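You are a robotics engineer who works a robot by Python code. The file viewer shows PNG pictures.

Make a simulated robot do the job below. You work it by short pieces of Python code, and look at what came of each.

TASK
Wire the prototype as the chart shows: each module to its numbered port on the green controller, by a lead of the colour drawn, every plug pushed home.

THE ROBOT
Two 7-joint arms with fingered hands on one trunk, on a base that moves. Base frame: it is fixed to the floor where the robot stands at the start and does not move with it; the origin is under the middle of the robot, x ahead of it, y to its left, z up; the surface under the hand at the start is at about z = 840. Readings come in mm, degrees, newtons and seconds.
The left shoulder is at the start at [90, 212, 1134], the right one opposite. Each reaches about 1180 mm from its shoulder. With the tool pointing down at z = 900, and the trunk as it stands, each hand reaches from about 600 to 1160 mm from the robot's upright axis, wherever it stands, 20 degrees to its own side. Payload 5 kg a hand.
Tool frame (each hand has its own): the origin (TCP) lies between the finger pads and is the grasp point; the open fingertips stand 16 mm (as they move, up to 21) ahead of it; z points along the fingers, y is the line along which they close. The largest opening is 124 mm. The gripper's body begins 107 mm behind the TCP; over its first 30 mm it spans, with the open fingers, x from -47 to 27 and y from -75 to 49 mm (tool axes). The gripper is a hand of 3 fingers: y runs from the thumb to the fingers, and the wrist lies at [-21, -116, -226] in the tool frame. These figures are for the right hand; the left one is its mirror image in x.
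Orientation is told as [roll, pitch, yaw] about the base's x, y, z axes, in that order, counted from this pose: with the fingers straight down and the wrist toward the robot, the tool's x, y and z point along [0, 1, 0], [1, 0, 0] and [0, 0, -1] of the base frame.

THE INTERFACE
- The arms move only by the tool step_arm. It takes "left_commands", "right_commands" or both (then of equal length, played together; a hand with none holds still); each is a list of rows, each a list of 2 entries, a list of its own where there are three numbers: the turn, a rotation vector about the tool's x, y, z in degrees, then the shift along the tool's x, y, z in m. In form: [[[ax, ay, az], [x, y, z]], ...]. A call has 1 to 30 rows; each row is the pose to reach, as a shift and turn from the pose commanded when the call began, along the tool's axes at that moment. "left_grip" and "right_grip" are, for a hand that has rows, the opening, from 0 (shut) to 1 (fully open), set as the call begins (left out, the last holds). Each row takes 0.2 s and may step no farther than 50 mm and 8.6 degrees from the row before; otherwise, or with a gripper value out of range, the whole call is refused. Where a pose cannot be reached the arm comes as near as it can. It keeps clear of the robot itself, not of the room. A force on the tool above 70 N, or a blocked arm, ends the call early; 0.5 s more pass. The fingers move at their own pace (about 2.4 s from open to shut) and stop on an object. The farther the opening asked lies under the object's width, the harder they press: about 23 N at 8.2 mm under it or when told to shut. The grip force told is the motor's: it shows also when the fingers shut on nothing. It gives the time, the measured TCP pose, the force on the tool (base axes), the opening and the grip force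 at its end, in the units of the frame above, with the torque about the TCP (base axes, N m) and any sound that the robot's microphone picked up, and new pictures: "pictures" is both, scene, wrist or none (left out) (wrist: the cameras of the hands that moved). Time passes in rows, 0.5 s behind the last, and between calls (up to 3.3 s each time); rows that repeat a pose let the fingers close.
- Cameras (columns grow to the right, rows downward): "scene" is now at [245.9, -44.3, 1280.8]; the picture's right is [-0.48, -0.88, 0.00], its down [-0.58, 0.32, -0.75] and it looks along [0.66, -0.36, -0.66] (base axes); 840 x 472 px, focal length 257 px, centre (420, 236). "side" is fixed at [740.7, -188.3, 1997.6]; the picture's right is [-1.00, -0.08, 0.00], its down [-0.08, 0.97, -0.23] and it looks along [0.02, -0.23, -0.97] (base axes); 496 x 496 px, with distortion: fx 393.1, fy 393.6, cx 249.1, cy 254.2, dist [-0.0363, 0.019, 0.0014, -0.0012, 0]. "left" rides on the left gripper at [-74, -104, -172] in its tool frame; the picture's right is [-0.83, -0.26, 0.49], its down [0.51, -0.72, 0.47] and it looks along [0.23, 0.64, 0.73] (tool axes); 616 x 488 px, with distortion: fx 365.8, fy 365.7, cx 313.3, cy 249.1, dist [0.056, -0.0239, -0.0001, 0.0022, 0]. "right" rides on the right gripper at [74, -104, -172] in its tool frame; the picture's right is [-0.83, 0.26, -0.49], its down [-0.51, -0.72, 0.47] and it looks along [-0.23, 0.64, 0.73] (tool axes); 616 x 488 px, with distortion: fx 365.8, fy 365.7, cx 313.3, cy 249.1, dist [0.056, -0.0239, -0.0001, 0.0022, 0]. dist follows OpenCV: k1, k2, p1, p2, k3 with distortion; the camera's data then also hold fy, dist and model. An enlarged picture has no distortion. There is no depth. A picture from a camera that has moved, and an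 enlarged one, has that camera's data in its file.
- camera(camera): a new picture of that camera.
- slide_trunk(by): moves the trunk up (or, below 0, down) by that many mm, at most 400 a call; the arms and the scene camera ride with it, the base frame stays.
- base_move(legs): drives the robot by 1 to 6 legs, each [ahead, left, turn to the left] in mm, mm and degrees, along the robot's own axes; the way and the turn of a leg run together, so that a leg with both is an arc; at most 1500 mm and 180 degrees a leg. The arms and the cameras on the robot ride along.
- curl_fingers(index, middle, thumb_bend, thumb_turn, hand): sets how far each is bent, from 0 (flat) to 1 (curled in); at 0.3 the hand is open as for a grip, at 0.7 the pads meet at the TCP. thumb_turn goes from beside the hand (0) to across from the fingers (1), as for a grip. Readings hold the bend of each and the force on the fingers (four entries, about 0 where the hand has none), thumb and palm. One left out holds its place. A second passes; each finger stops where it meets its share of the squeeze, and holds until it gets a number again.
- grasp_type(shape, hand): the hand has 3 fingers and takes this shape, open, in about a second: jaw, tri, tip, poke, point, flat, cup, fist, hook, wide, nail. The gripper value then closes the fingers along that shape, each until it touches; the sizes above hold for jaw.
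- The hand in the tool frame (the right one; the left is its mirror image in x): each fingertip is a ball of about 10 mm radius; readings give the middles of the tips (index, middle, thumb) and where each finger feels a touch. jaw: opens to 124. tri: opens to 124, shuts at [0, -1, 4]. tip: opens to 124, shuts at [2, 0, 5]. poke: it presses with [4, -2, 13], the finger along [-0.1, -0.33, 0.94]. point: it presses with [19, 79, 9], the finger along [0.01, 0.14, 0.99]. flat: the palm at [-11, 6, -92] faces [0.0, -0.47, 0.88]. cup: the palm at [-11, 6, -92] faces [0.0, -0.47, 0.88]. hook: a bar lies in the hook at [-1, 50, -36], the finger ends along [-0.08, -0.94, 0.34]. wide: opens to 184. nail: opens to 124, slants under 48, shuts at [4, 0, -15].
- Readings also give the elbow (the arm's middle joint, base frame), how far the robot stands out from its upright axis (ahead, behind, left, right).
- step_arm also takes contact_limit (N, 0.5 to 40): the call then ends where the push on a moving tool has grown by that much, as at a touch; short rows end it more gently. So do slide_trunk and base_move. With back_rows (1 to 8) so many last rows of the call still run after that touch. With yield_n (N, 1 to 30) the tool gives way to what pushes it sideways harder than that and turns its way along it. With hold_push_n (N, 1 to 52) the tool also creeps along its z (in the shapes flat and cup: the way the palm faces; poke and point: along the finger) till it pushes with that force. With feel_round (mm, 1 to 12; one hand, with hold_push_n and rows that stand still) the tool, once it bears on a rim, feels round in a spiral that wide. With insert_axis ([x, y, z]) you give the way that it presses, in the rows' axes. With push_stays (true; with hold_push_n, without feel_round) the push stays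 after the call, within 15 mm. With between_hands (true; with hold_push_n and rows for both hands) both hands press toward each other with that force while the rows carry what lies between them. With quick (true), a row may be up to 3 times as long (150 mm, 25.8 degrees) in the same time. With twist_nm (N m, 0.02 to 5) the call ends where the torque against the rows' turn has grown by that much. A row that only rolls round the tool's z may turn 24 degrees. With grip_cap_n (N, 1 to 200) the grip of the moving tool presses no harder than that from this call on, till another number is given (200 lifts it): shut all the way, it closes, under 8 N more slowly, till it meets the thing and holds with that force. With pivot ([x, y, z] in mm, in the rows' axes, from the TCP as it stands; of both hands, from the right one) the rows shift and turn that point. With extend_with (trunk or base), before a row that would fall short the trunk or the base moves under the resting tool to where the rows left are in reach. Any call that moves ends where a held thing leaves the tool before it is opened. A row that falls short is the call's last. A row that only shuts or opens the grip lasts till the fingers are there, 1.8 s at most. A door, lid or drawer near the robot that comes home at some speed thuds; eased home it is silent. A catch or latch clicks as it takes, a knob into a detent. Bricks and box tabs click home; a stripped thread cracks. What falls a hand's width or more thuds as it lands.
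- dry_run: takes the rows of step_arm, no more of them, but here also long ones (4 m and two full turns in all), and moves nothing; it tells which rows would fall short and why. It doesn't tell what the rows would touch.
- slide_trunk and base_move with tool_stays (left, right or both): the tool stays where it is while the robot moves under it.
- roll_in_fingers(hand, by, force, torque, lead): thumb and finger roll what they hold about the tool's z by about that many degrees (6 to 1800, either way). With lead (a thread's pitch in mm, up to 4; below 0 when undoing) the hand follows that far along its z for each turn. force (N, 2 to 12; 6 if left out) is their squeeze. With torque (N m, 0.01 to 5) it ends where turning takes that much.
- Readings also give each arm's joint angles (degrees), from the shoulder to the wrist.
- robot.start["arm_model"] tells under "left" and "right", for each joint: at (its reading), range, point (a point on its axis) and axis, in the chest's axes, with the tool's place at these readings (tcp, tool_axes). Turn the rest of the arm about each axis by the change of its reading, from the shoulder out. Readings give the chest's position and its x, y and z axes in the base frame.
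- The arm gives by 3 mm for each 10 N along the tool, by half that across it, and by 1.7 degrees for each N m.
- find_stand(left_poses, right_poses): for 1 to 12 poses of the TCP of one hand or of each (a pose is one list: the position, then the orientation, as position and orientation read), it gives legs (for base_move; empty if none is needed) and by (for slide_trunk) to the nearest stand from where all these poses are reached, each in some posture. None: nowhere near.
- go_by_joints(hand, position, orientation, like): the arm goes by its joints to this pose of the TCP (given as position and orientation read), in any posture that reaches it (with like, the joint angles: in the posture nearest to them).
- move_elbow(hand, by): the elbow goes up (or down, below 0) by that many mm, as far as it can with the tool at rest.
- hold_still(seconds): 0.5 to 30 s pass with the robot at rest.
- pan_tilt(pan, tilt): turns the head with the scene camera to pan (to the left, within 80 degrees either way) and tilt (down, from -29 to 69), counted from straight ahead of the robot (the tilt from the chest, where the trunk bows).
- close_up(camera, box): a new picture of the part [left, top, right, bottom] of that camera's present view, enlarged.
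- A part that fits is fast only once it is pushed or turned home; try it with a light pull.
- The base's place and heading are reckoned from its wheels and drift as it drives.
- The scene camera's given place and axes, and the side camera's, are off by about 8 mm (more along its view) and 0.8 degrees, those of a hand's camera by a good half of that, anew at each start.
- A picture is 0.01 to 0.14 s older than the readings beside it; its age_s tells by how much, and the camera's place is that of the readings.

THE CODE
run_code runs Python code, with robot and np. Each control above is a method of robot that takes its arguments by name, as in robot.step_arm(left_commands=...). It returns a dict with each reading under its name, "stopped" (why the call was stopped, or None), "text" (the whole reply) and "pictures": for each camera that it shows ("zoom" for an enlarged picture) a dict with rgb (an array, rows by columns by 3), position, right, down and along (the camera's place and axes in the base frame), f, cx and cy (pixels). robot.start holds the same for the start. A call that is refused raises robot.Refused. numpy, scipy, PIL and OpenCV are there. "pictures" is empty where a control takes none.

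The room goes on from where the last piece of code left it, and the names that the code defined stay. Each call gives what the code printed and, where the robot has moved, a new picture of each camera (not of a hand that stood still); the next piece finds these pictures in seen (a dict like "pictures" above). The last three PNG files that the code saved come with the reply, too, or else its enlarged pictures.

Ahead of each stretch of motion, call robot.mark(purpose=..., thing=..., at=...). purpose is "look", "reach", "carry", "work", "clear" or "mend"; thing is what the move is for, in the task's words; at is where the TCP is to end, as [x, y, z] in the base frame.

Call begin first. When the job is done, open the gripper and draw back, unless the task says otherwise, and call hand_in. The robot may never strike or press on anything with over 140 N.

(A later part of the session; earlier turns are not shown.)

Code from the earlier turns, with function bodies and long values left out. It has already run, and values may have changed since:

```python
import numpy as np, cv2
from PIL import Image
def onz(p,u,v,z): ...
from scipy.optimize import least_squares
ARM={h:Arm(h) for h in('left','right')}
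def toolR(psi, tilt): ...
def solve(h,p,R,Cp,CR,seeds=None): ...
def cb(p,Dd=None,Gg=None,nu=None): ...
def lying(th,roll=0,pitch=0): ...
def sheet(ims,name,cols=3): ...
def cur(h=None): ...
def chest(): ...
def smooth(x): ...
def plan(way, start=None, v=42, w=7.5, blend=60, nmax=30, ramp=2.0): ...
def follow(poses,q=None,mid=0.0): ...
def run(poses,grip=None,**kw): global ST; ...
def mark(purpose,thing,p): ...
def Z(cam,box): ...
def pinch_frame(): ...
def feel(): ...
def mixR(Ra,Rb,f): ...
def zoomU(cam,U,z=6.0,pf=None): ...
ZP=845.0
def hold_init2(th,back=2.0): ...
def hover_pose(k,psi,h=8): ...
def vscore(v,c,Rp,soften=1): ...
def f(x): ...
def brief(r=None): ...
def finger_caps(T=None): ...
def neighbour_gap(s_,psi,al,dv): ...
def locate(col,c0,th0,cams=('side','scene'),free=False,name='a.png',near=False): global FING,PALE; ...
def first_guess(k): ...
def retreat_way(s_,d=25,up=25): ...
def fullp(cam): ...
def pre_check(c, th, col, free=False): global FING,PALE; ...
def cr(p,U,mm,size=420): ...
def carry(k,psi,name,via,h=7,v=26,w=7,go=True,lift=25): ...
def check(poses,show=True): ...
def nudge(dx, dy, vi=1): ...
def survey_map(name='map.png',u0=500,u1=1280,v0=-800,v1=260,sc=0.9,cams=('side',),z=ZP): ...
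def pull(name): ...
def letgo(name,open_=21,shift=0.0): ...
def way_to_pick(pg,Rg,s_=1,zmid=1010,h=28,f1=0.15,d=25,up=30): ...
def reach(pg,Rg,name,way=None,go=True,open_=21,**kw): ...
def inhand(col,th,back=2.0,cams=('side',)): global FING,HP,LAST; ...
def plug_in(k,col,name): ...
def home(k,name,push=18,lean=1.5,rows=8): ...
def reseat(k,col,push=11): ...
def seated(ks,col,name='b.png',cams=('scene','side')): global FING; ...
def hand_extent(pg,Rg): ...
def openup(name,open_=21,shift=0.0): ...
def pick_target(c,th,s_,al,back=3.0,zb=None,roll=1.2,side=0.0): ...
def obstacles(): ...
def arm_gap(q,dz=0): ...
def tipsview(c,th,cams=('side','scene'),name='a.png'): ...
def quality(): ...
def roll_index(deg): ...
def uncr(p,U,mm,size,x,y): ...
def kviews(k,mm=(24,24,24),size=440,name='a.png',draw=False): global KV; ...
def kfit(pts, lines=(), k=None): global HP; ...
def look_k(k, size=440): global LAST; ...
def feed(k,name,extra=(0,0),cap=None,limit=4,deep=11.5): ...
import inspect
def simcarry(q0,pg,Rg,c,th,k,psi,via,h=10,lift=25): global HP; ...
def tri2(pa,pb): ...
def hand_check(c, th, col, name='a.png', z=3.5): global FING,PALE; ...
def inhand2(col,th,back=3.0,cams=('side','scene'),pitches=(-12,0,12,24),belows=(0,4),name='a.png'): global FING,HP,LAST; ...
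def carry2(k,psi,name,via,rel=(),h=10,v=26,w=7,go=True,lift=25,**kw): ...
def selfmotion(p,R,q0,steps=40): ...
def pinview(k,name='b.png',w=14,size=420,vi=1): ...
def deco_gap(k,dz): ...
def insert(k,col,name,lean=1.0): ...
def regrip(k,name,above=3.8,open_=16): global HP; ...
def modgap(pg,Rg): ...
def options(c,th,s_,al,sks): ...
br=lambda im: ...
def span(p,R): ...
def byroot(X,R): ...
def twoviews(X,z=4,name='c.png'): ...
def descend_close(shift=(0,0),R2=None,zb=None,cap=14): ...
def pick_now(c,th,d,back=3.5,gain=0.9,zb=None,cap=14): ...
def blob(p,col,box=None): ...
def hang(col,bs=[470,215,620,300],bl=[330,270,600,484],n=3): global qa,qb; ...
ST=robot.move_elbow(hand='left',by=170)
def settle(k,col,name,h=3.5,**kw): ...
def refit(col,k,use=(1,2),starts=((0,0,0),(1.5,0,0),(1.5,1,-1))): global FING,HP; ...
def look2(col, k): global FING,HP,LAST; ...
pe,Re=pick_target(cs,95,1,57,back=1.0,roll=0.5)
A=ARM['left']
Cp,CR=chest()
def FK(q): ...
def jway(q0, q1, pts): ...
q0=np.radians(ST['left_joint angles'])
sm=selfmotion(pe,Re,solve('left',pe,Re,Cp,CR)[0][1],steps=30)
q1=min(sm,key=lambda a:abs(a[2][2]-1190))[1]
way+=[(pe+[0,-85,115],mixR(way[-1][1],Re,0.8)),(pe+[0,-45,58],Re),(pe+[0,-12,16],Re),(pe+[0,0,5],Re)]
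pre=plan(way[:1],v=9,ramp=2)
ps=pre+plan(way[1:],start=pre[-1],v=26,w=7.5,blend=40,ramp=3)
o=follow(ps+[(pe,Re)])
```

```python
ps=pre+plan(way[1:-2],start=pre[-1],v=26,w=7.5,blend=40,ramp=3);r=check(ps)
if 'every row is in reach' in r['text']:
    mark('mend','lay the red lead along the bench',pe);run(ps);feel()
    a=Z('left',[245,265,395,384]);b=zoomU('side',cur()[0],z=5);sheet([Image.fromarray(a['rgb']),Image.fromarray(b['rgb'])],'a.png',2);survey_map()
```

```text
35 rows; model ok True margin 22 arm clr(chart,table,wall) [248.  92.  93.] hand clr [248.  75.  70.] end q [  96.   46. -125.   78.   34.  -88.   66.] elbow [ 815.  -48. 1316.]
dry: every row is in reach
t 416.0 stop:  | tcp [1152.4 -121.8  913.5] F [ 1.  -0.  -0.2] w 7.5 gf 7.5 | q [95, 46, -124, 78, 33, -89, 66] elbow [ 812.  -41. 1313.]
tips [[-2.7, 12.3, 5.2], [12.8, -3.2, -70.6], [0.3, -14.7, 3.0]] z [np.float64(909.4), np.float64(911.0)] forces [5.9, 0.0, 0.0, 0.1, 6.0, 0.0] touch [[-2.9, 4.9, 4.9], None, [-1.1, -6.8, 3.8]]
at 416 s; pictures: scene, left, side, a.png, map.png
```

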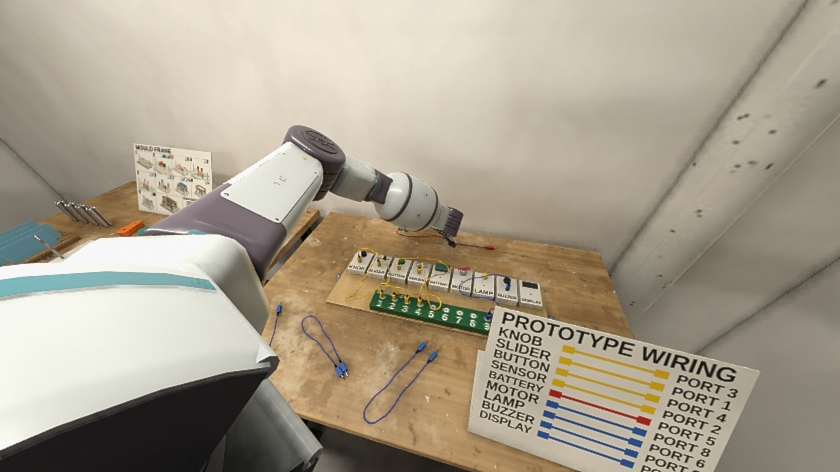

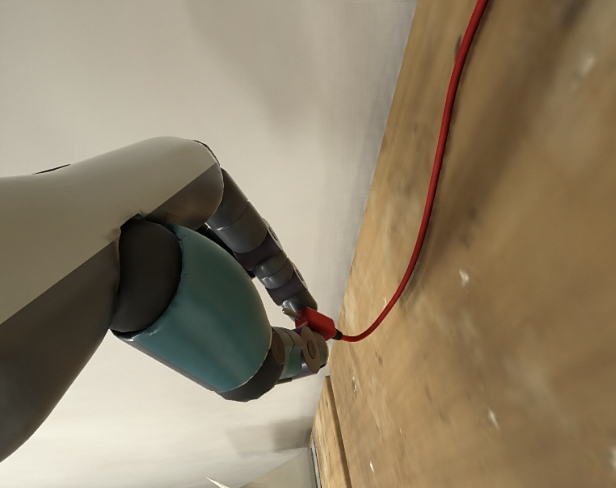

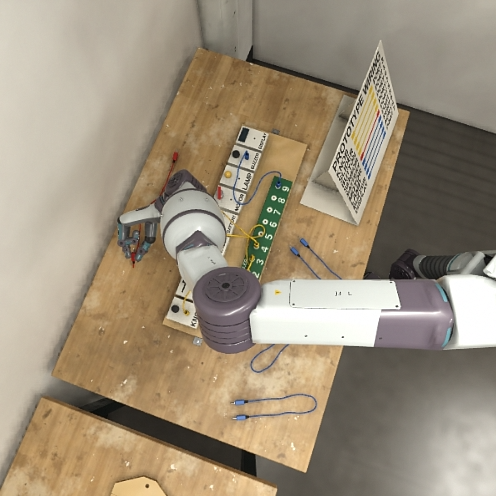

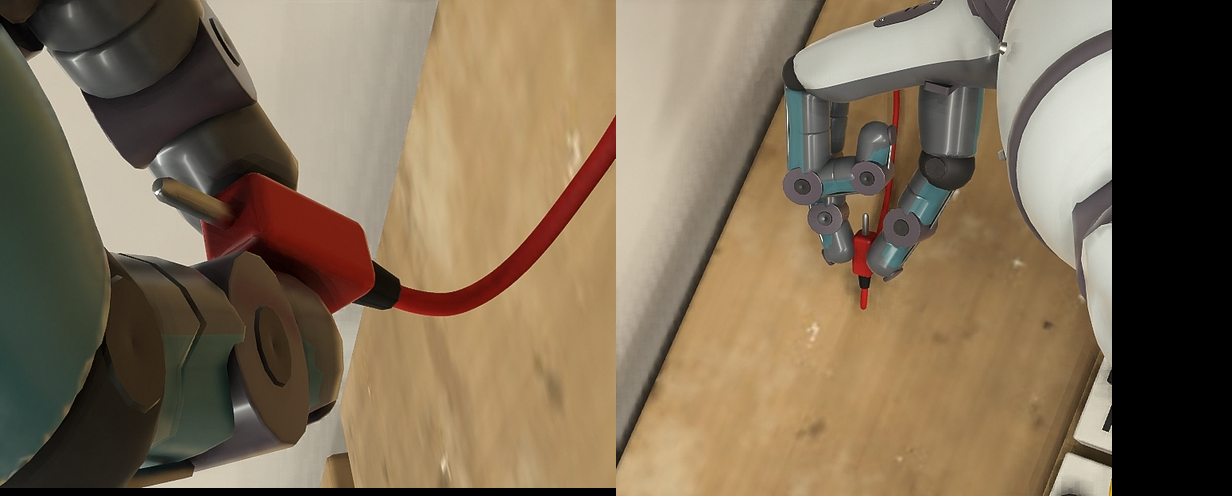

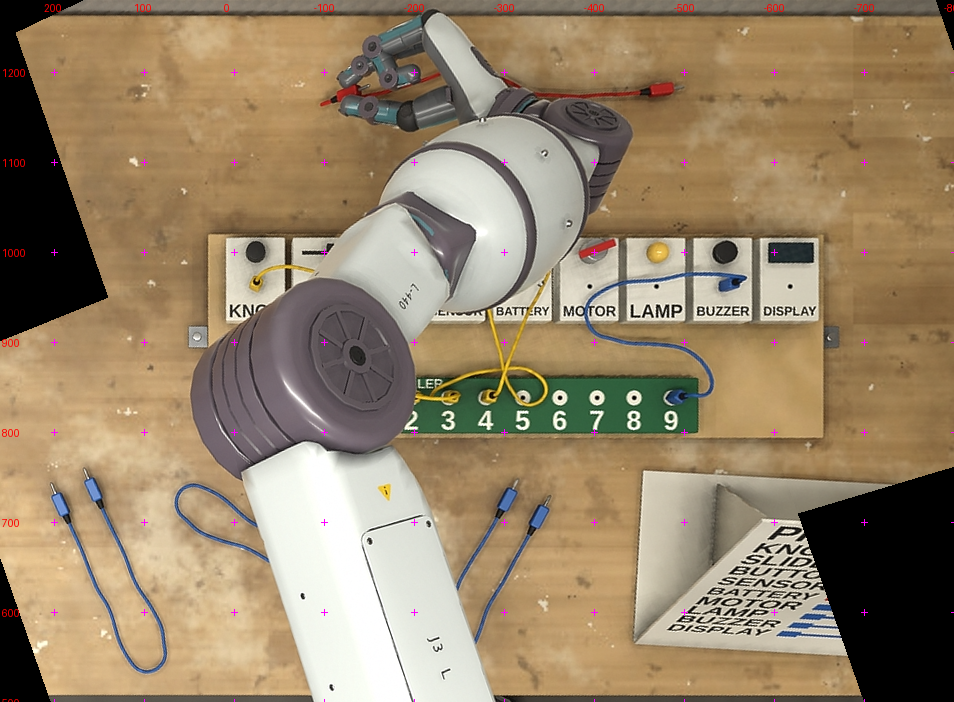

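```python
p,R=cur();m,_=pinch_frame();g=p+R@m;dirv=lying(95)[:,0]
pts=[(0,g[2]),(22,885),(48,876),(72,868),(90,860),(98,855)]
F=np.array(pts);s=np.linspace(0,1,17)[1:]
cum=np.r_[0,np.cumsum(np.linalg.norm(np.diff(F,axis=0),axis=1))];cum/=cum[-1];s=smooth(s)*0.5+s*0.5 if False else s
ps=[(p+np.interp(t,cum,F[:,0])*dirv+[0,0,np.interp(t,cum,F[:,1])-g[2]],R) for t in s]
r=check(ps);print(modgap(*ps[-1]))
mark('mend','set the red plug flat on the bench',ps[-1][0]);run(ps);feel()
a=Z('left',[245,265,395,384]);b=zoomU('side',cur()[0],z=6);sheet([Image.fromarray(a['rgb']),Image.fromarray(b['rgb'])],'a.png',2)
```

```text
16 rows; model ok True margin 21 arm clr(chart,table,wall) [278.  37. 190.] hand clr [317.  20.  71.] end q [  91.   52. -126.   76.   29.  -81.   69.] elbow [ 791.    3. 1292.]
dry: every row is in reach
18
t 419.7 stop:  | tcp [1145.5  -25.6  858.4] F [ 0.7 -0.4 -0.3] w 7.0 gf 7.0 | q [89, 52, -122, 75, 27, -82, 67] elbow [ 786.    8. 1284.]
tips [[-2.7, 10.2, 5.4], [12.8, -3.2, -70.6], [0.8, -14.1, 3.2]] z [np.float64(854.0), np.float64(856.2)] forces [5.3, 0.1, 0.0, 0.1, 5.3, 0.0] touch [[-1.9, 3.3, 5.6], None, [0.4, -8.0, 2.7]]
at 420 s; pictures: scene, left, side, a.png
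```

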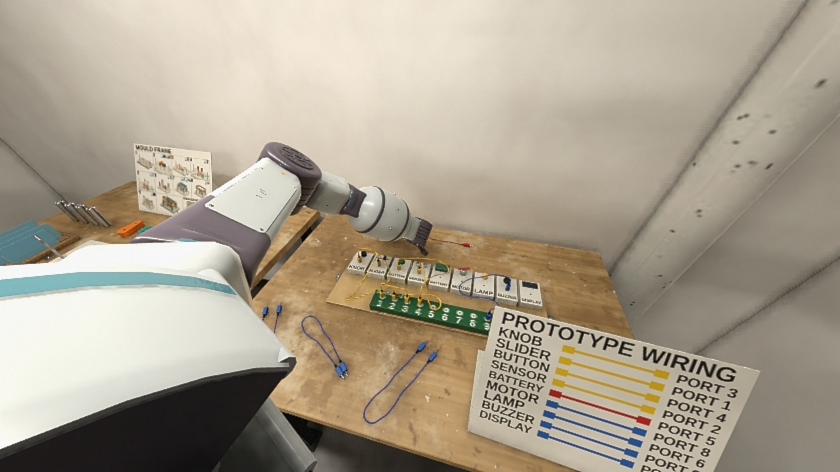

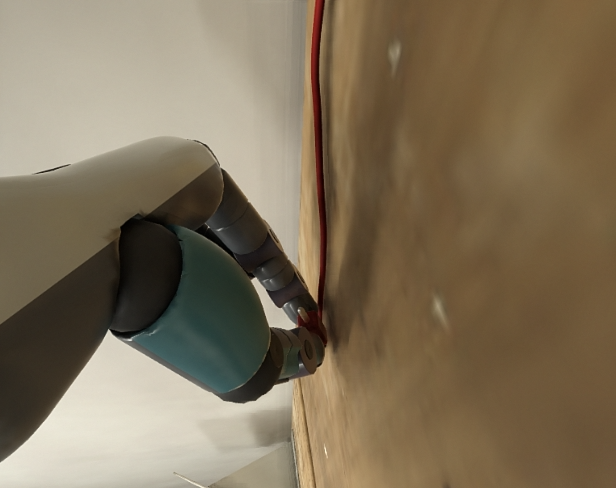

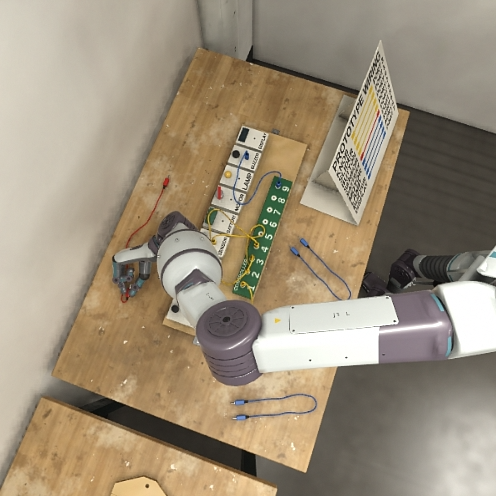

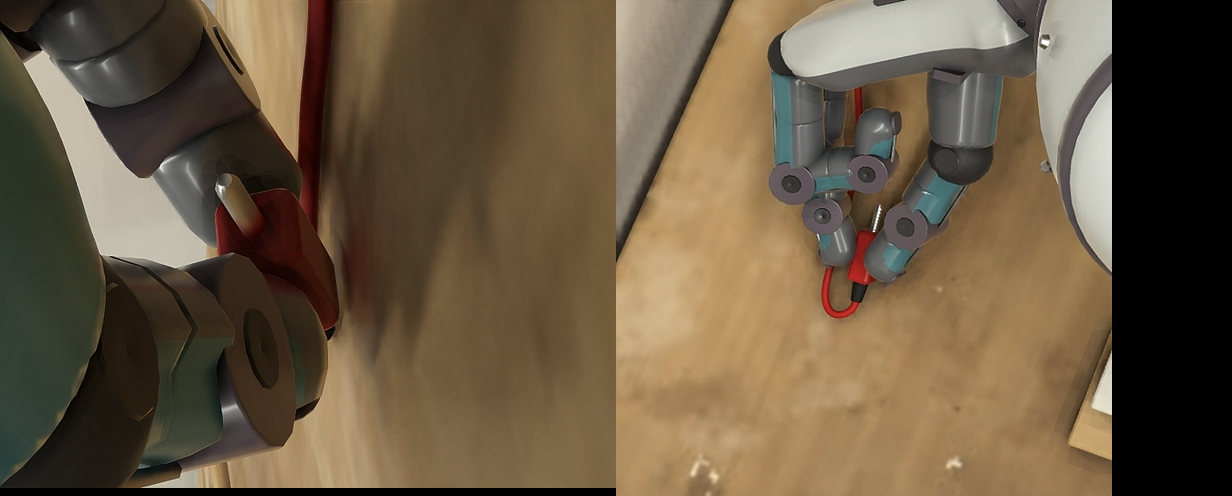

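```python
p,R=cur();mark('mend','let the red plug lie on the bench',p+[0,0,70])
run([(p+[0,0,h],R) for h in(0,1,5,13,25,40,55,65,70)],grip=24/124)
survey_map()
```

```text
t 423.2 stop:  | tcp [1146.2  -25.   927.6] F [-1.1 -0.1  0.6] w 21.6 gf 0.0 | q [96, 57, -122, 82, 27, -85, 63] elbow [ 779.   35. 1319.]
at 423 s; pictures: scene, left, side, map.png
```

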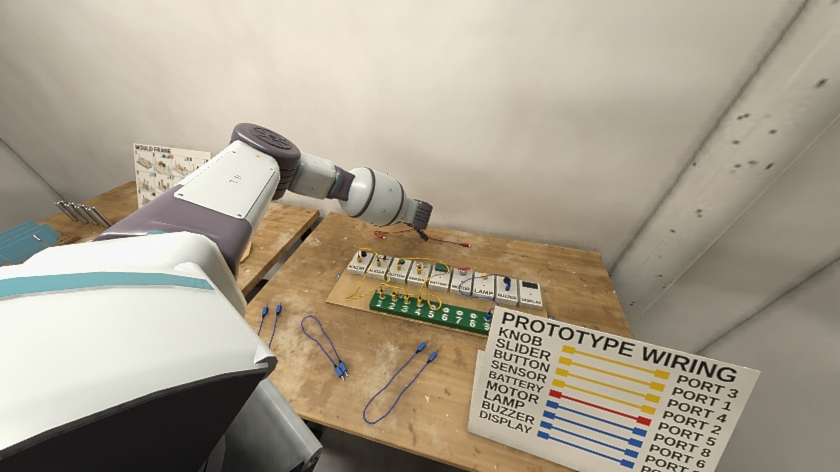

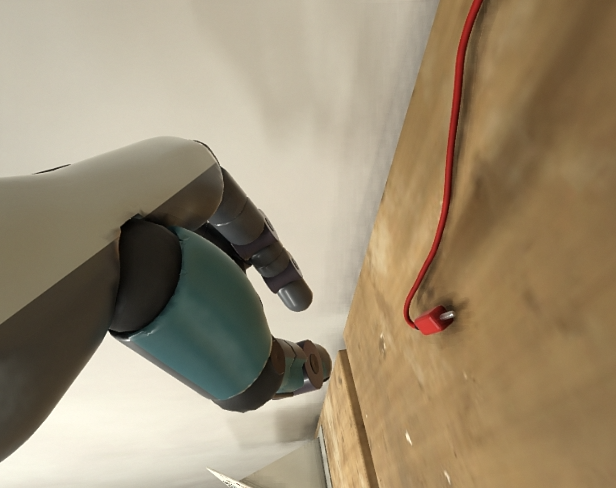

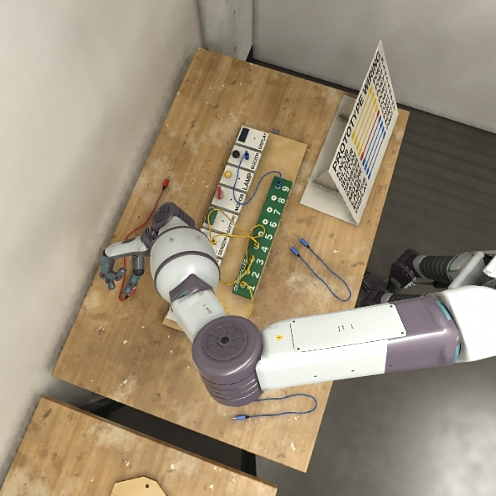

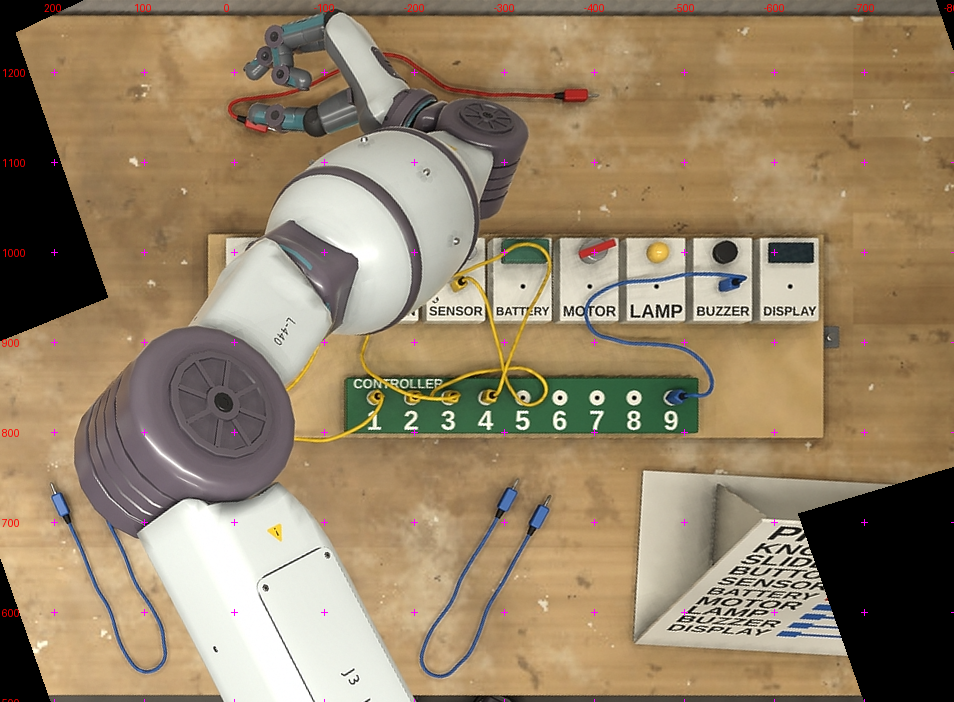

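```python
Rb=locate('R',np.array([1174,-380,ZP]),-90,name='a.png');c,th=Rb;c[2]=ZP
options(c,th,1,57,(20,24,28,32))
sk=26;pg,Rg=pick_target(c,th+sk,1,57,back=2.8,roll=0.5)
q0=np.radians(ST['left_joint angles']);sols=[o for o in solve('left',pg,Rg,Cp,CR) if o[1][5]>0]
sm=selfmotion(pg,Rg,sols[0][1],steps=30);q1=min(sm,key=lambda a:abs(a[1][2]+np.radians(110)))[1];print(np.degrees(q1).round(),arm_gap(q1))
way=jway(q0,q1,[((1146,-45,985),0.05),((1140,-130,1040),0.25),((1140,-220,1050),0.5),((1150,-310,1030),0.75)])+[(pg+[-4,10,105],Rg),(pg+[0,0,55],Rg),(pg+[0,0,26],Rg)]
ps=plan(way,v=32,w=7.5,blend=50,ramp=3);r=check(ps);o=follow(ps+[(pg,Rg)])
for a,(X,Rr) in list(zip(o,ps))[::3]: print(np.degrees(a[4]).round(),round(a[1]),round(min(a[3][2],a[2][2])),arm_gap(a[4])[0],'cam',(X+Rr@[-74,-104,-172]).round())
print(np.degrees(o[-1][4]).round(),o[-1][0],o[-1][2],o[-1][3])
```

```text
plug at [1173.9 -377.7  844.7] th -89.3 change [-0.1  2.3 -0.3  0.7  0.5 -0.4]
20 module gap 80 cam [1199. -163.  880.] []
24 module gap 76 cam [1184. -162.  880.] [(7, [209.0, 18.0, 28.0], [71, 27, -38, 9, -69, 96, -1], [799.0, -178.0, 1169.0], 106)]
28 module gap 72 cam [1169. -161.  880.] [(26, [265.0, 18.0, 43.0], [67, 36, -62, 28, -41, 83, 5], [781.0, -102.0, 1153.0], 95)]
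32 module gap 68 cam [1154. -162.  880.] [(35, [286.0, 18.0, 59.0], [64, 40, -62, 37, -39, 76, 9], [770.0, -69.0, 1149.0], 87)]
[  78.   33. -110.   19.    2.   86.   -5.] (109, array([1080., -153., 1047.]), array([ 957., -167.,  909.]))
28 rows; model ok True margin 25 arm clr(chart,table,wall) [276. 114.  34.] hand clr [335.  43.  34.] end q [ 75.  38. -88.  29. -19.  83.   2.] elbow [ 798.  -97. 1193.]
dry: every row is in reach
[  96.   57. -122.   83.   27.  -85.   62.] 25 77 112 cam [1055. -219.  959.]
[ 104.   68. -120.   96.   25.  -74.   58.] 27 84 184 cam [1015. -214. 1052.]
[ 107.   76. -118.  104.   20.  -54.   52.] 29 99 221 cam [ 964. -197. 1098.]
[ 108.   80. -118.  106.   16.  -32.   45.] 29 116 229 cam [ 938. -169. 1111.]
[ 105.   81. -116.  102.    5.   -9.   44.] 31 136 214 cam [ 940. -140. 1096.]
[ 79.  78. -88.  94.  -4.  14.  37.] 50 152 195 cam [ 974. -120. 1069.]
[ 76.  70. -84.  81.  -6.  37.  25.] 63 136 180 cam [1033. -116. 1039.]
[ 78.  59. -86.  63. -14.  60.  17.] 55 93 173 cam [1112. -128. 1005.]
[ 78.  44. -88.  39. -20.  79.   6.] 36 35 159 cam [1175. -158.  952.]
[ 75.  38. -88.  29. -19.  83.   2.] 27 34 125 cam [1177. -162.  905.]
[ 74.  34. -88.  20. -19.  87.  -1.] True (np.float64(244.41902089237504), np.float64(90.67448523163648), np.float64(34.1579389660003)) (np.float64(378.32523244036486), np.float64(16.628771835257226), np.float64(33.95000481010629))
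at 423 s; pictures: scene, side, a.png
```

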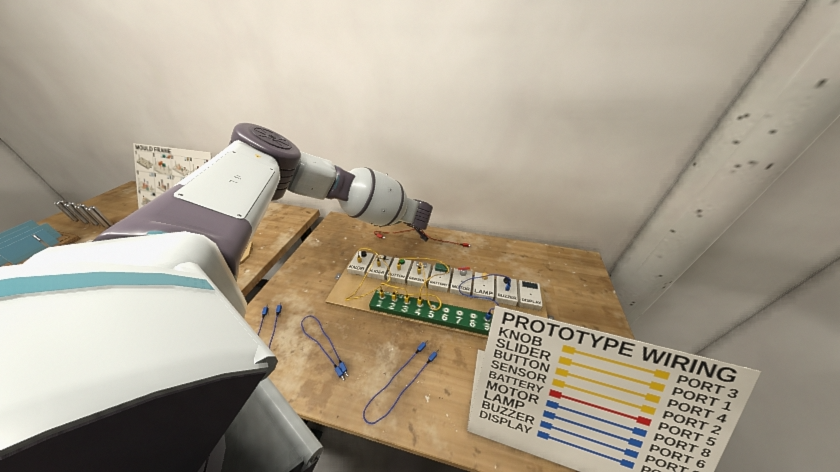

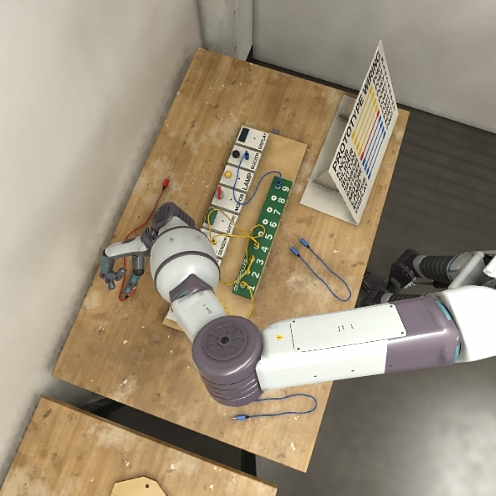

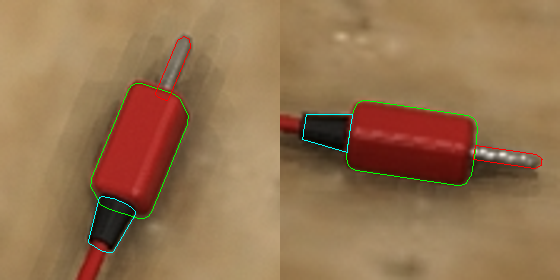

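```python
sk=27.5;pg,Rg=pick_target(c,th+sk,1,57,back=2.6,roll=0.5)
way=way[:4]+[(pg+[-4,10,105],Rg),(pg+[0,0,55],Rg),(pg+[0,0,26],Rg)]
ps=plan(way,v=32,w=7.5,blend=50,ramp=3);r=check(ps)
if 'every row is in reach' in r['text']:
    mark('reach','red lead for port 5',pg);run(ps,grip=25/124)
    d=tipsview(c,th,name='b.png');d=hand_check(c,th,'R')
```

```text
28 rows; model ok True margin 25 arm clr(chart,table,wall) [285. 114.  40.] hand clr [335.  43.  40.] end q [ 75.  40. -88.  32. -19.  80.   3.] elbow [ 796.  -84. 1195.]
dry: every row is in reach
t 429.2 stop:  | tcp [1166.5 -373.6  882. ] F [-0.6  0.4  0.1] w 23.0 gf 0.0 | q [76, 40, -93, 32, -14, 79, 2] elbow [ 796.  -83. 1201.]
by reading (along, across, up) [-3.2 -2.1 33.5]
pinch from plug centre (along, across, up) [ 2.3 -2.7 31.8] | view shift [-0.2 -2.5  2.4] | by reading [-3.2 -2.1 33.5]
at 429 s; pictures: scene, left, side, b.png, a.png
```

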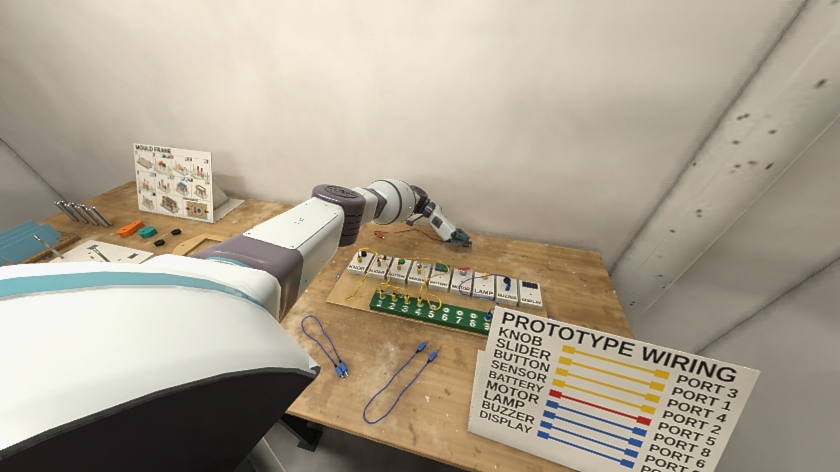

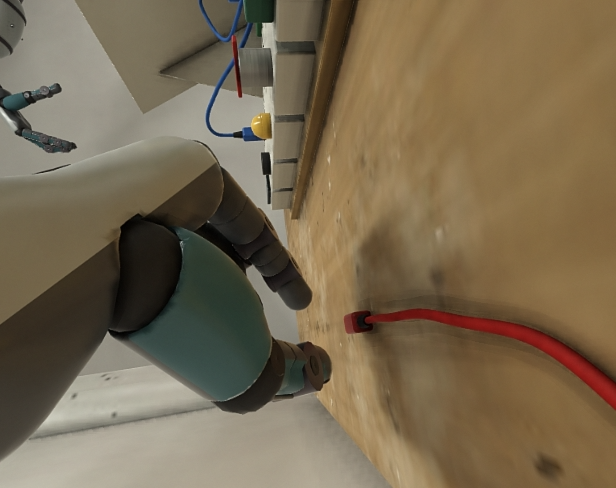

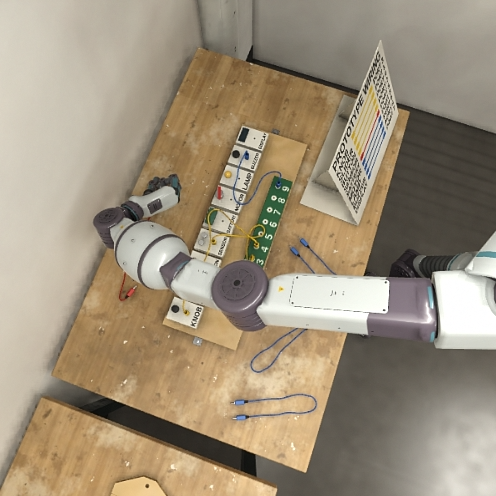

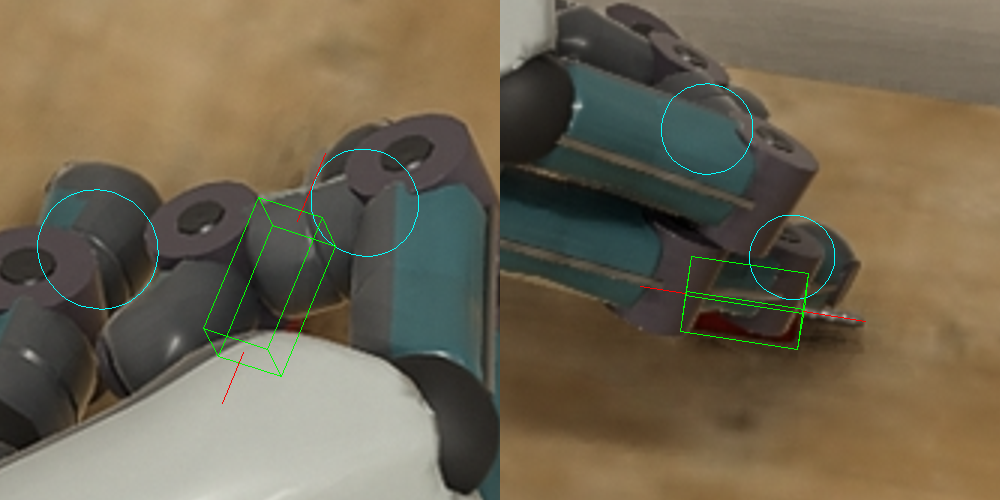

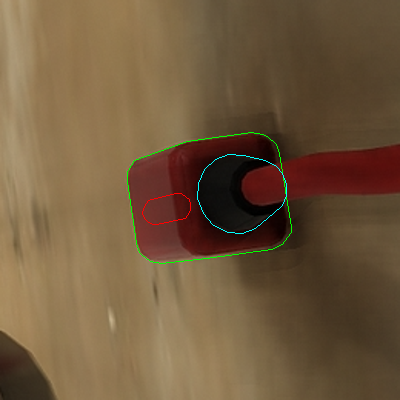

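```python
ok=pick_now(c,th,np.array([1.6,-2.4,32]),back=2.8,gain=1.0,cap=14)
inhand2('R',th+22,name='b.png')
```

```text
t 431.8 stop: stopped in row 10 (left hand): the force on the tool changed by as much as  | tcp [1170.1 -371.9  854. ] F [0.8 0.  2.1] w 23.4 gf 0.0 | q [74, 35, -92, 22, -14, 84, -1] elbow [ 799. -125. 1180.]
tips [[-2.1, 21.5, 5.3], [12.1, -4.7, -57.1], [1.2, -24.3, 4.2]] z [np.float64(851.0), np.float64(850.8)] forces [0.1, 0.1, 0.0, 0.0, 2.0, 0.1] touch [None, None, [-2.9, -28.1, 16.9]]
t 434.0 stop:  | tcp [1169.5 -371.7  853.6] F [-0.7  0.4  1.9] w 6.6 gf 14.6 | q [74, 35, -92, 22, -14, 84, -1] elbow [ 798. -124. 1180.]
tips [[-3.6, 11.2, 5.3], [11.3, -3.4, -71.1], [0.9, -12.1, 3.0]] z [np.float64(848.6), np.float64(851.7)] forces [14.6, 0.0, 0.0, 0.1, 11.8, 0.0] touch [[-2.7, 5.7, 7.2], None, [-0.1, -6.6, 2.6]]
held True
touches below the pinch line [ 1.4 -0.6] pinch height 850.2
[(54, 12), (53, 13), (51, 1), (51, 1), (49, 9), (48, 1), (47, 1), (46, 8)]
centre [1169.2 -372.5  851.2] index [ 5.8 10.3  3.7] thumb [ -2.2 -11.   -3.6] roll 6.1 pitch 11.8 pin to tool z 48.9
at 434 s; pictures: scene, left, side, a.png, b.png
```

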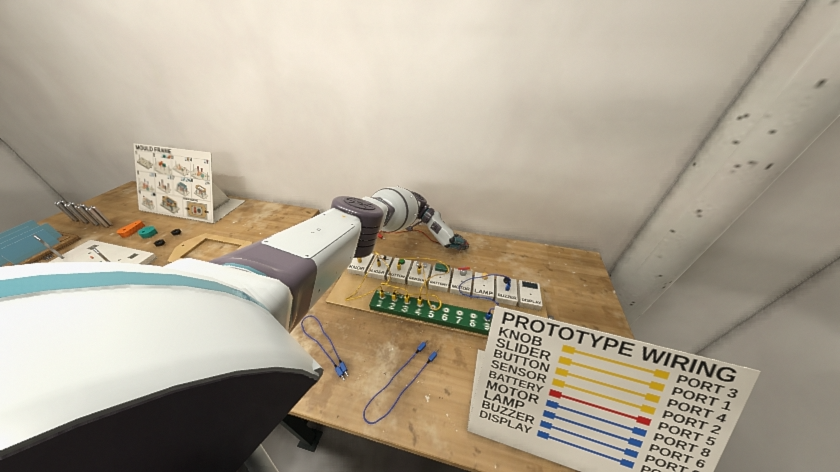

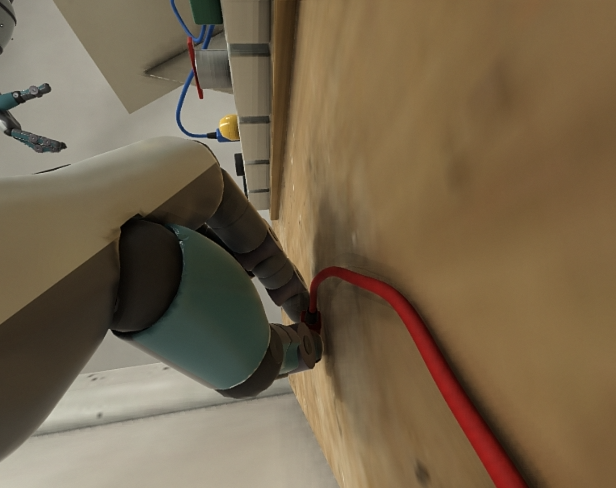

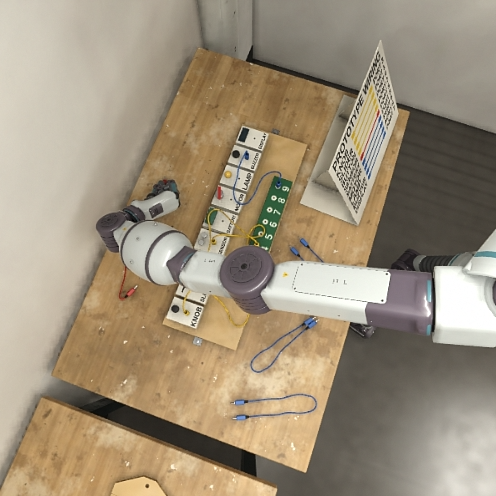

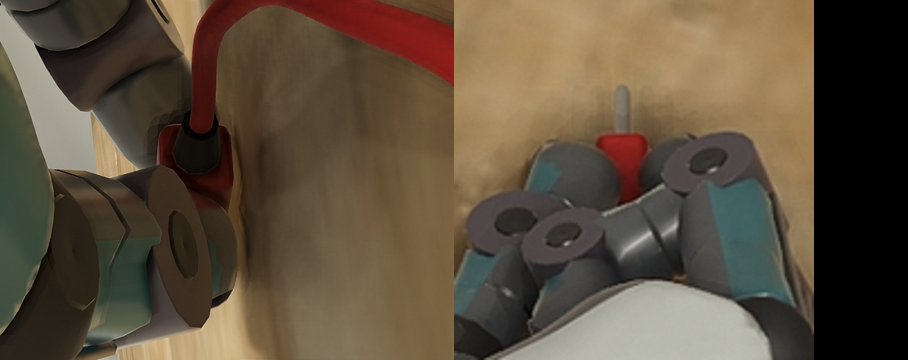

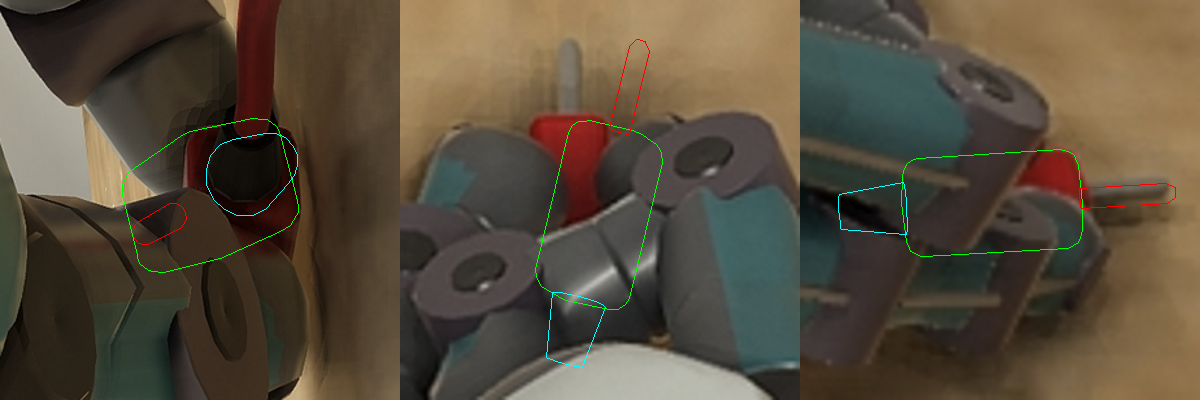

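```python
HP=hold_init2(th+sk,1.5)
p,R=cur();pi,Ri=hover_pose(5,-97,10)
way=[(p+[-4,0,35],R),(np.array([1125,-520,1000.]),mixR(R,Ri,0.3)),(np.array([1100,-680,1110.]),mixR(R,Ri,0.5))]
ps=plan(way,v=26,w=7,blend=60,ramp=3);r=check(ps);o=follow(ps)
way2=[(np.array([990,-500,1050.]),mixR(R,Ri,0.75)),(np.array([835,-335,1010.]),Ri),(pi+[-38,0,45],Ri),(pi+[-30,0,4],Ri),(pi,Ri)]
o2=follow(plan(way2,start=ps[-1],v=26,w=7),q=o[-1][4]);print([round(a[1]) for a in o2],np.degrees(o2[-1][4]).round(),all(a[0] for a in o2))
if 'every row is in reach' in r['text'] and min(min(a[3][2],a[2][2]) for a in o)>22:
    mark('carry','red lead, its free plug drawn to a good place',way[-1][0]);run(ps);feel()
    a=zoomU('scene',np.array([1130,-330,880.]),z=4);Image.fromarray(a['rgb']).save('b.png');print(onz(cb(a),*blob(a,'R')[0],ZP))
```

```text
20 rows; model ok True margin 22 arm clr(chart,table,wall) [259.  93.  38.] hand clr [360.  19.  38.] end q [ 105.   25. -112.   51.  -19.   57.   85.] elbow [ 839. -222. 1386.]
dry: every row is in reach
[34, 33, 32, 30, 29, 27, 26, 24, 23, 21, 20, 18, 16, 14, 12, 10, 8, 6, 4, 3, 3, 3, 5, 6, 6] [ 112.   61. -141.   96.  -23.   47.  117.] True
t 438.6 stop:  | tcp [1099.6 -679.9 1108.8] F [ 1.2 -0.4 -0.7] w 4.5 gf 6.6 | q [105, 26, -112, 52, -19, 56, 86] elbow [ 841. -217. 1386.]
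tips [[-3.6, 11.2, 5.3], [11.3, -3.4, -71.1], [1.3, -13.4, 3.6]] z [np.float64(1106.1), np.float64(1102.1)] forces [4.8, 0.0, 0.0, 0.0, 4.9, 0.1] touch [[-1.8, 4.2, 5.1], None, [0.5, -8.6, 2.9]]
[1077.93 -429.53  845.  ]
at 439 s; pictures: scene, left, side, b.png
```

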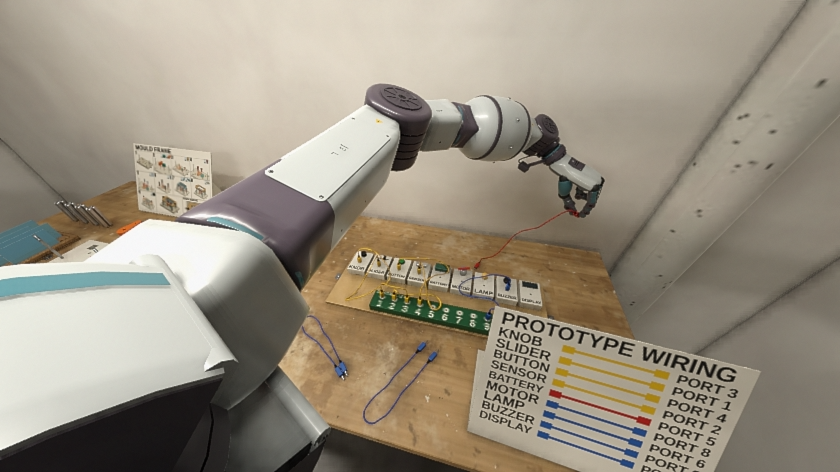

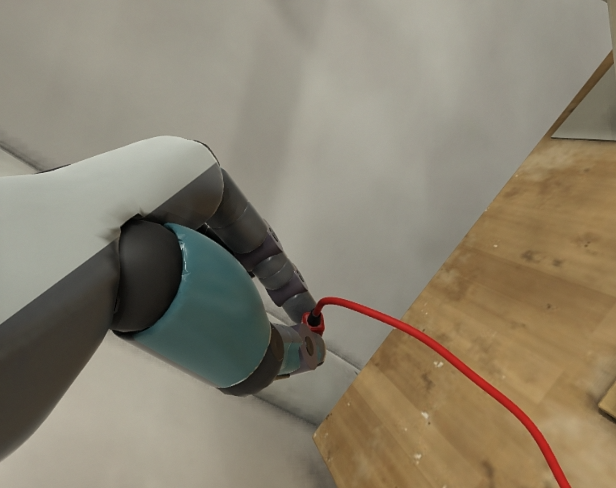

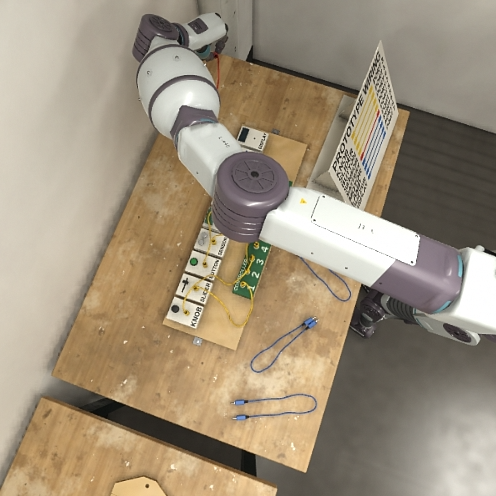

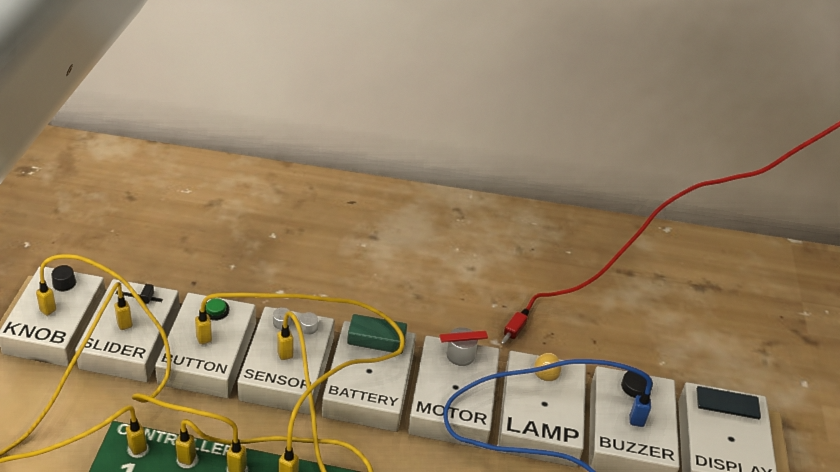

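```python
m,Rq=pinch_frame();Rtop=mixR(toolR(-11,57)@Rq.T,hover_pose(5,-45,12)[1],0.6);top=np.array([1186,-440,1272.])
q0=np.radians(ST['left_joint angles']);sols=[o for o in solve('left',top,Rtop,Cp,CR) if o[1][5]<0 and abs(o[1][4])<2]
sm=selfmotion(top,Rtop,sols[0][1],steps=30);q1=min(sm,key=lambda a:abs(a[1][2]+np.radians(55)))[1];print(np.degrees(q1).round())
way=jway(q0,q1,[((1122,-640,1140),0.15),((1145,-585,1175),0.35),((1165,-530,1205),0.55),((1178,-480,1232),0.78)])+[(top+[0,-6,-16],Rtop),(top,Rtop)]
ps=plan(way,v=18,w=7,blend=50,ramp=4);r=check(ps);o=follow(ps)
for a in o[::4]: print(np.degrees(a[4]).round(),round(a[1]),round(min(a[3][2],a[2][2])))
if 'every row is in reach' in r['text'] and min(min(a[3][2],a[2][2]) for a in o)>22 and o[-1][4][5]<0:
    mark('carry','red lead, its free plug lifted to a good place',top);run(ps);feel()
    a=zoomU('scene',np.array([1150,-480,900.]),z=4);Image.fromarray(a['rgb']).save('b.png')
```

```text
[ 92.  41. -56.  75.  57. -87.  26.]
24 rows; model ok True margin 2 arm clr(chart,table,wall) [288. 309.  78.] hand clr [280. 281.  32.] end q [ 139.   35. -141.   75.  107.  -47.   32.] elbow [ 772. -101. 1592.]
dry: every row is in reach
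[ 105.   26. -112.   53.  -19.   55.   85.] 35 78
[ 102.   39. -104.   68.  -14.   37.   81.] 43 107
[ 96.  51. -96.  85.  -9.   8.  79.] 51 129
[ 112.   54. -113.   96.    3.  -19.   84.] 34 100
[ 136.   43. -138.   95.   48.  -32.   71.] 9 65
[ 138.   35. -142.   77.  104.  -44.   35.] 5 34
t 444.6 stop:  | tcp [1188.3 -440.3 1272. ] F [-0.5 -0.6  0.9] w 6.4 gf 6.2 | q [128, 41, -120, 74, 92, -58, 34] elbow [ 796.  -70. 1524.]
tips [[-3.6, 11.2, 5.3], [11.3, -3.4, -71.1], [-1.4, -14.2, 3.6]] z [np.float64(1265.8), np.float64(1269.2)] forces [4.7, 0.0, 0.0, 0.0, 4.7, 0.0] touch [[-2.7, 3.4, 5.1], None, [-0.8, -7.6, 2.2]]
at 445 s; pictures: scene, left, side, b.png
```

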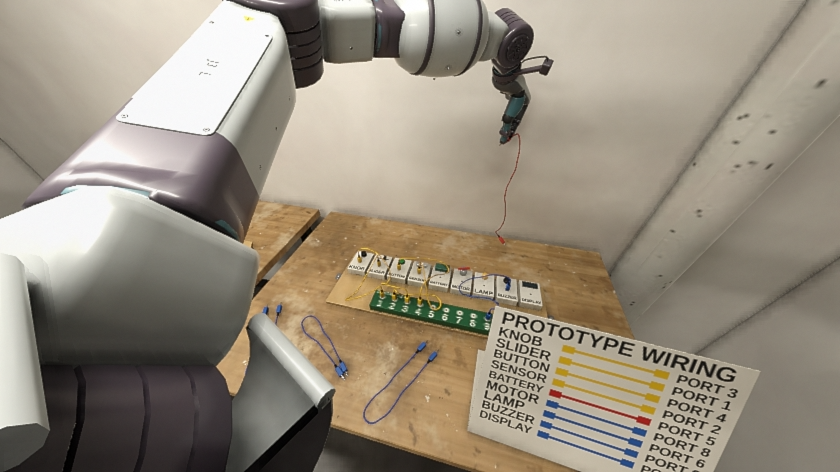

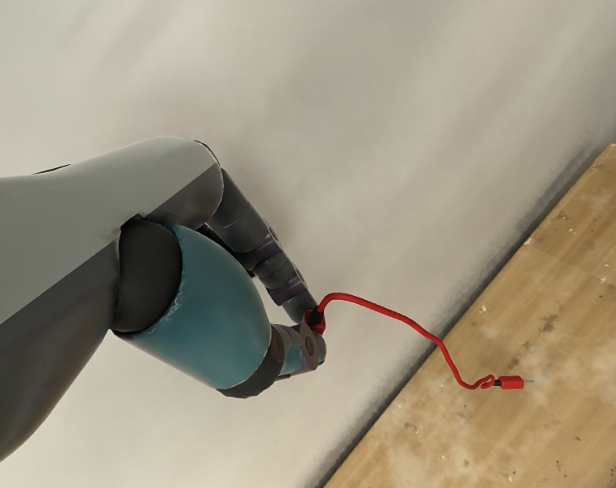

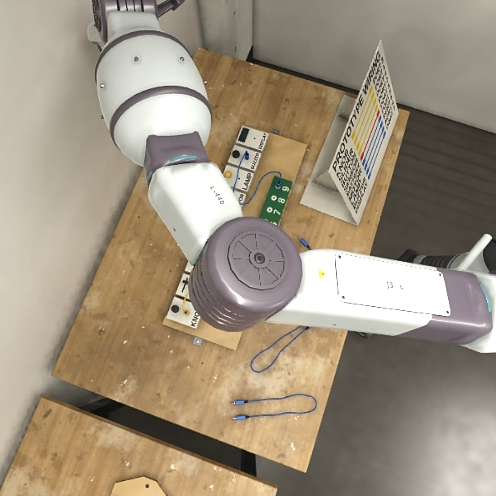

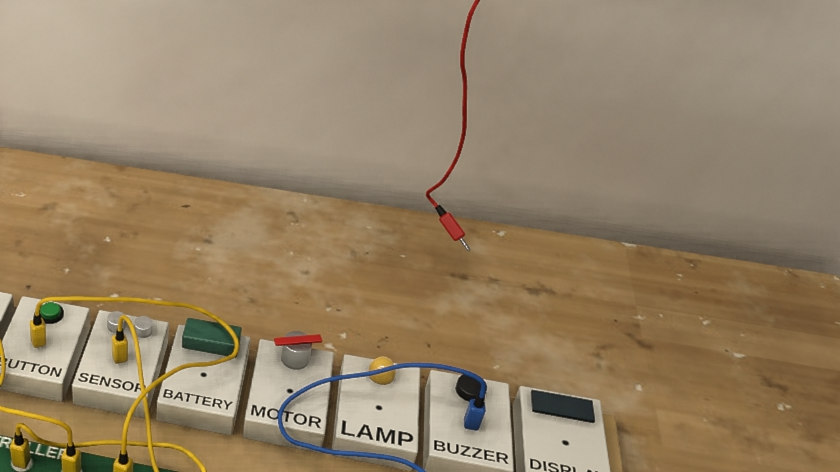

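```python
a=Z('scene',[470,215,540,255]);b=Z('left',[440,335,560,430]);CA,CB=a,b;qa,qb=cb(a),cb(b)
print(tri2(blob(a,'R')[0],blob(b,'R')[0]))
sheet([Image.fromarray(a['rgb']),Image.fromarray(b['rgb'])],'a.png',2)
```

```text
(array([1146., -493.,  915.]), array([-5.7, -1.6,  3.4, -3.3]))
at 447 s; pictures: a.png
```

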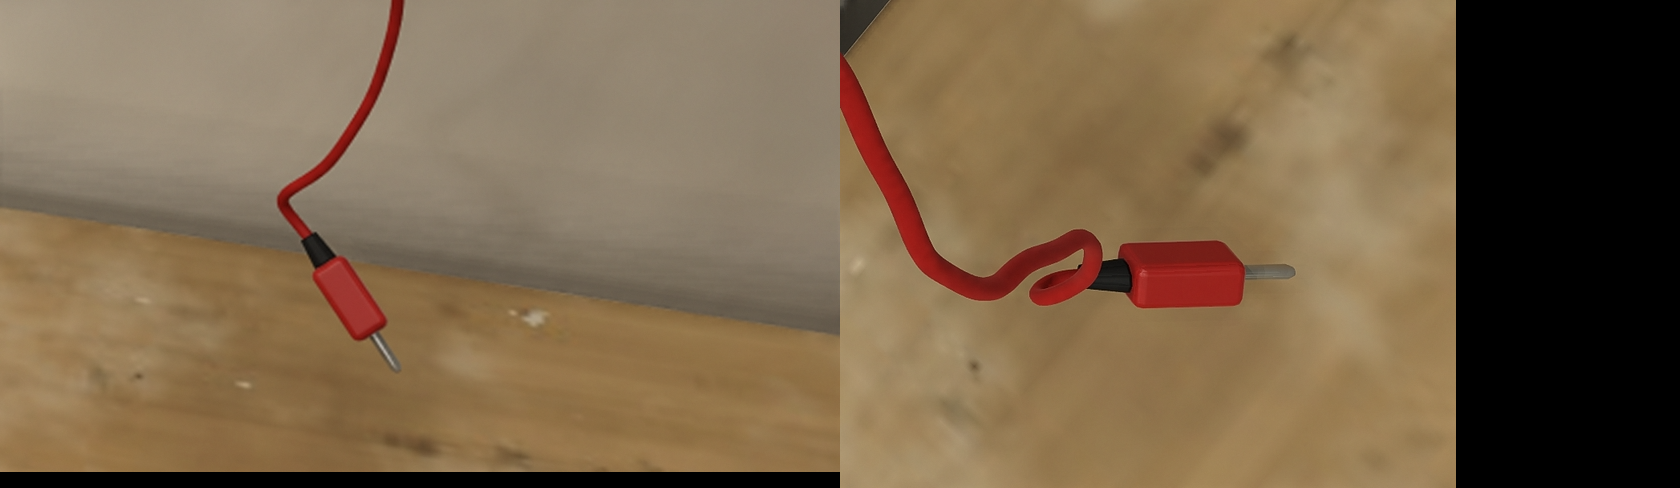

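```python
t,_=tri2(np.array([398,370.]),np.array([455,271.]));r_,_=tri2(np.array([311,237.]),np.array([243,277.]));dv=t-r_
print(t,r_,np.linalg.norm(dv),'yaw',np.degrees(np.arctan2(dv[1],dv[0])),'dip',np.degrees(np.arcsin(-dv[2]/np.linalg.norm(dv))))
```

```text
[1130. -509.  906.] [1158. -477.  930.] 48.82622246293481 yaw -131.18592516570965 dip 29.44179588290769
at 447 s; pictures: none, as the robot has not moved
```

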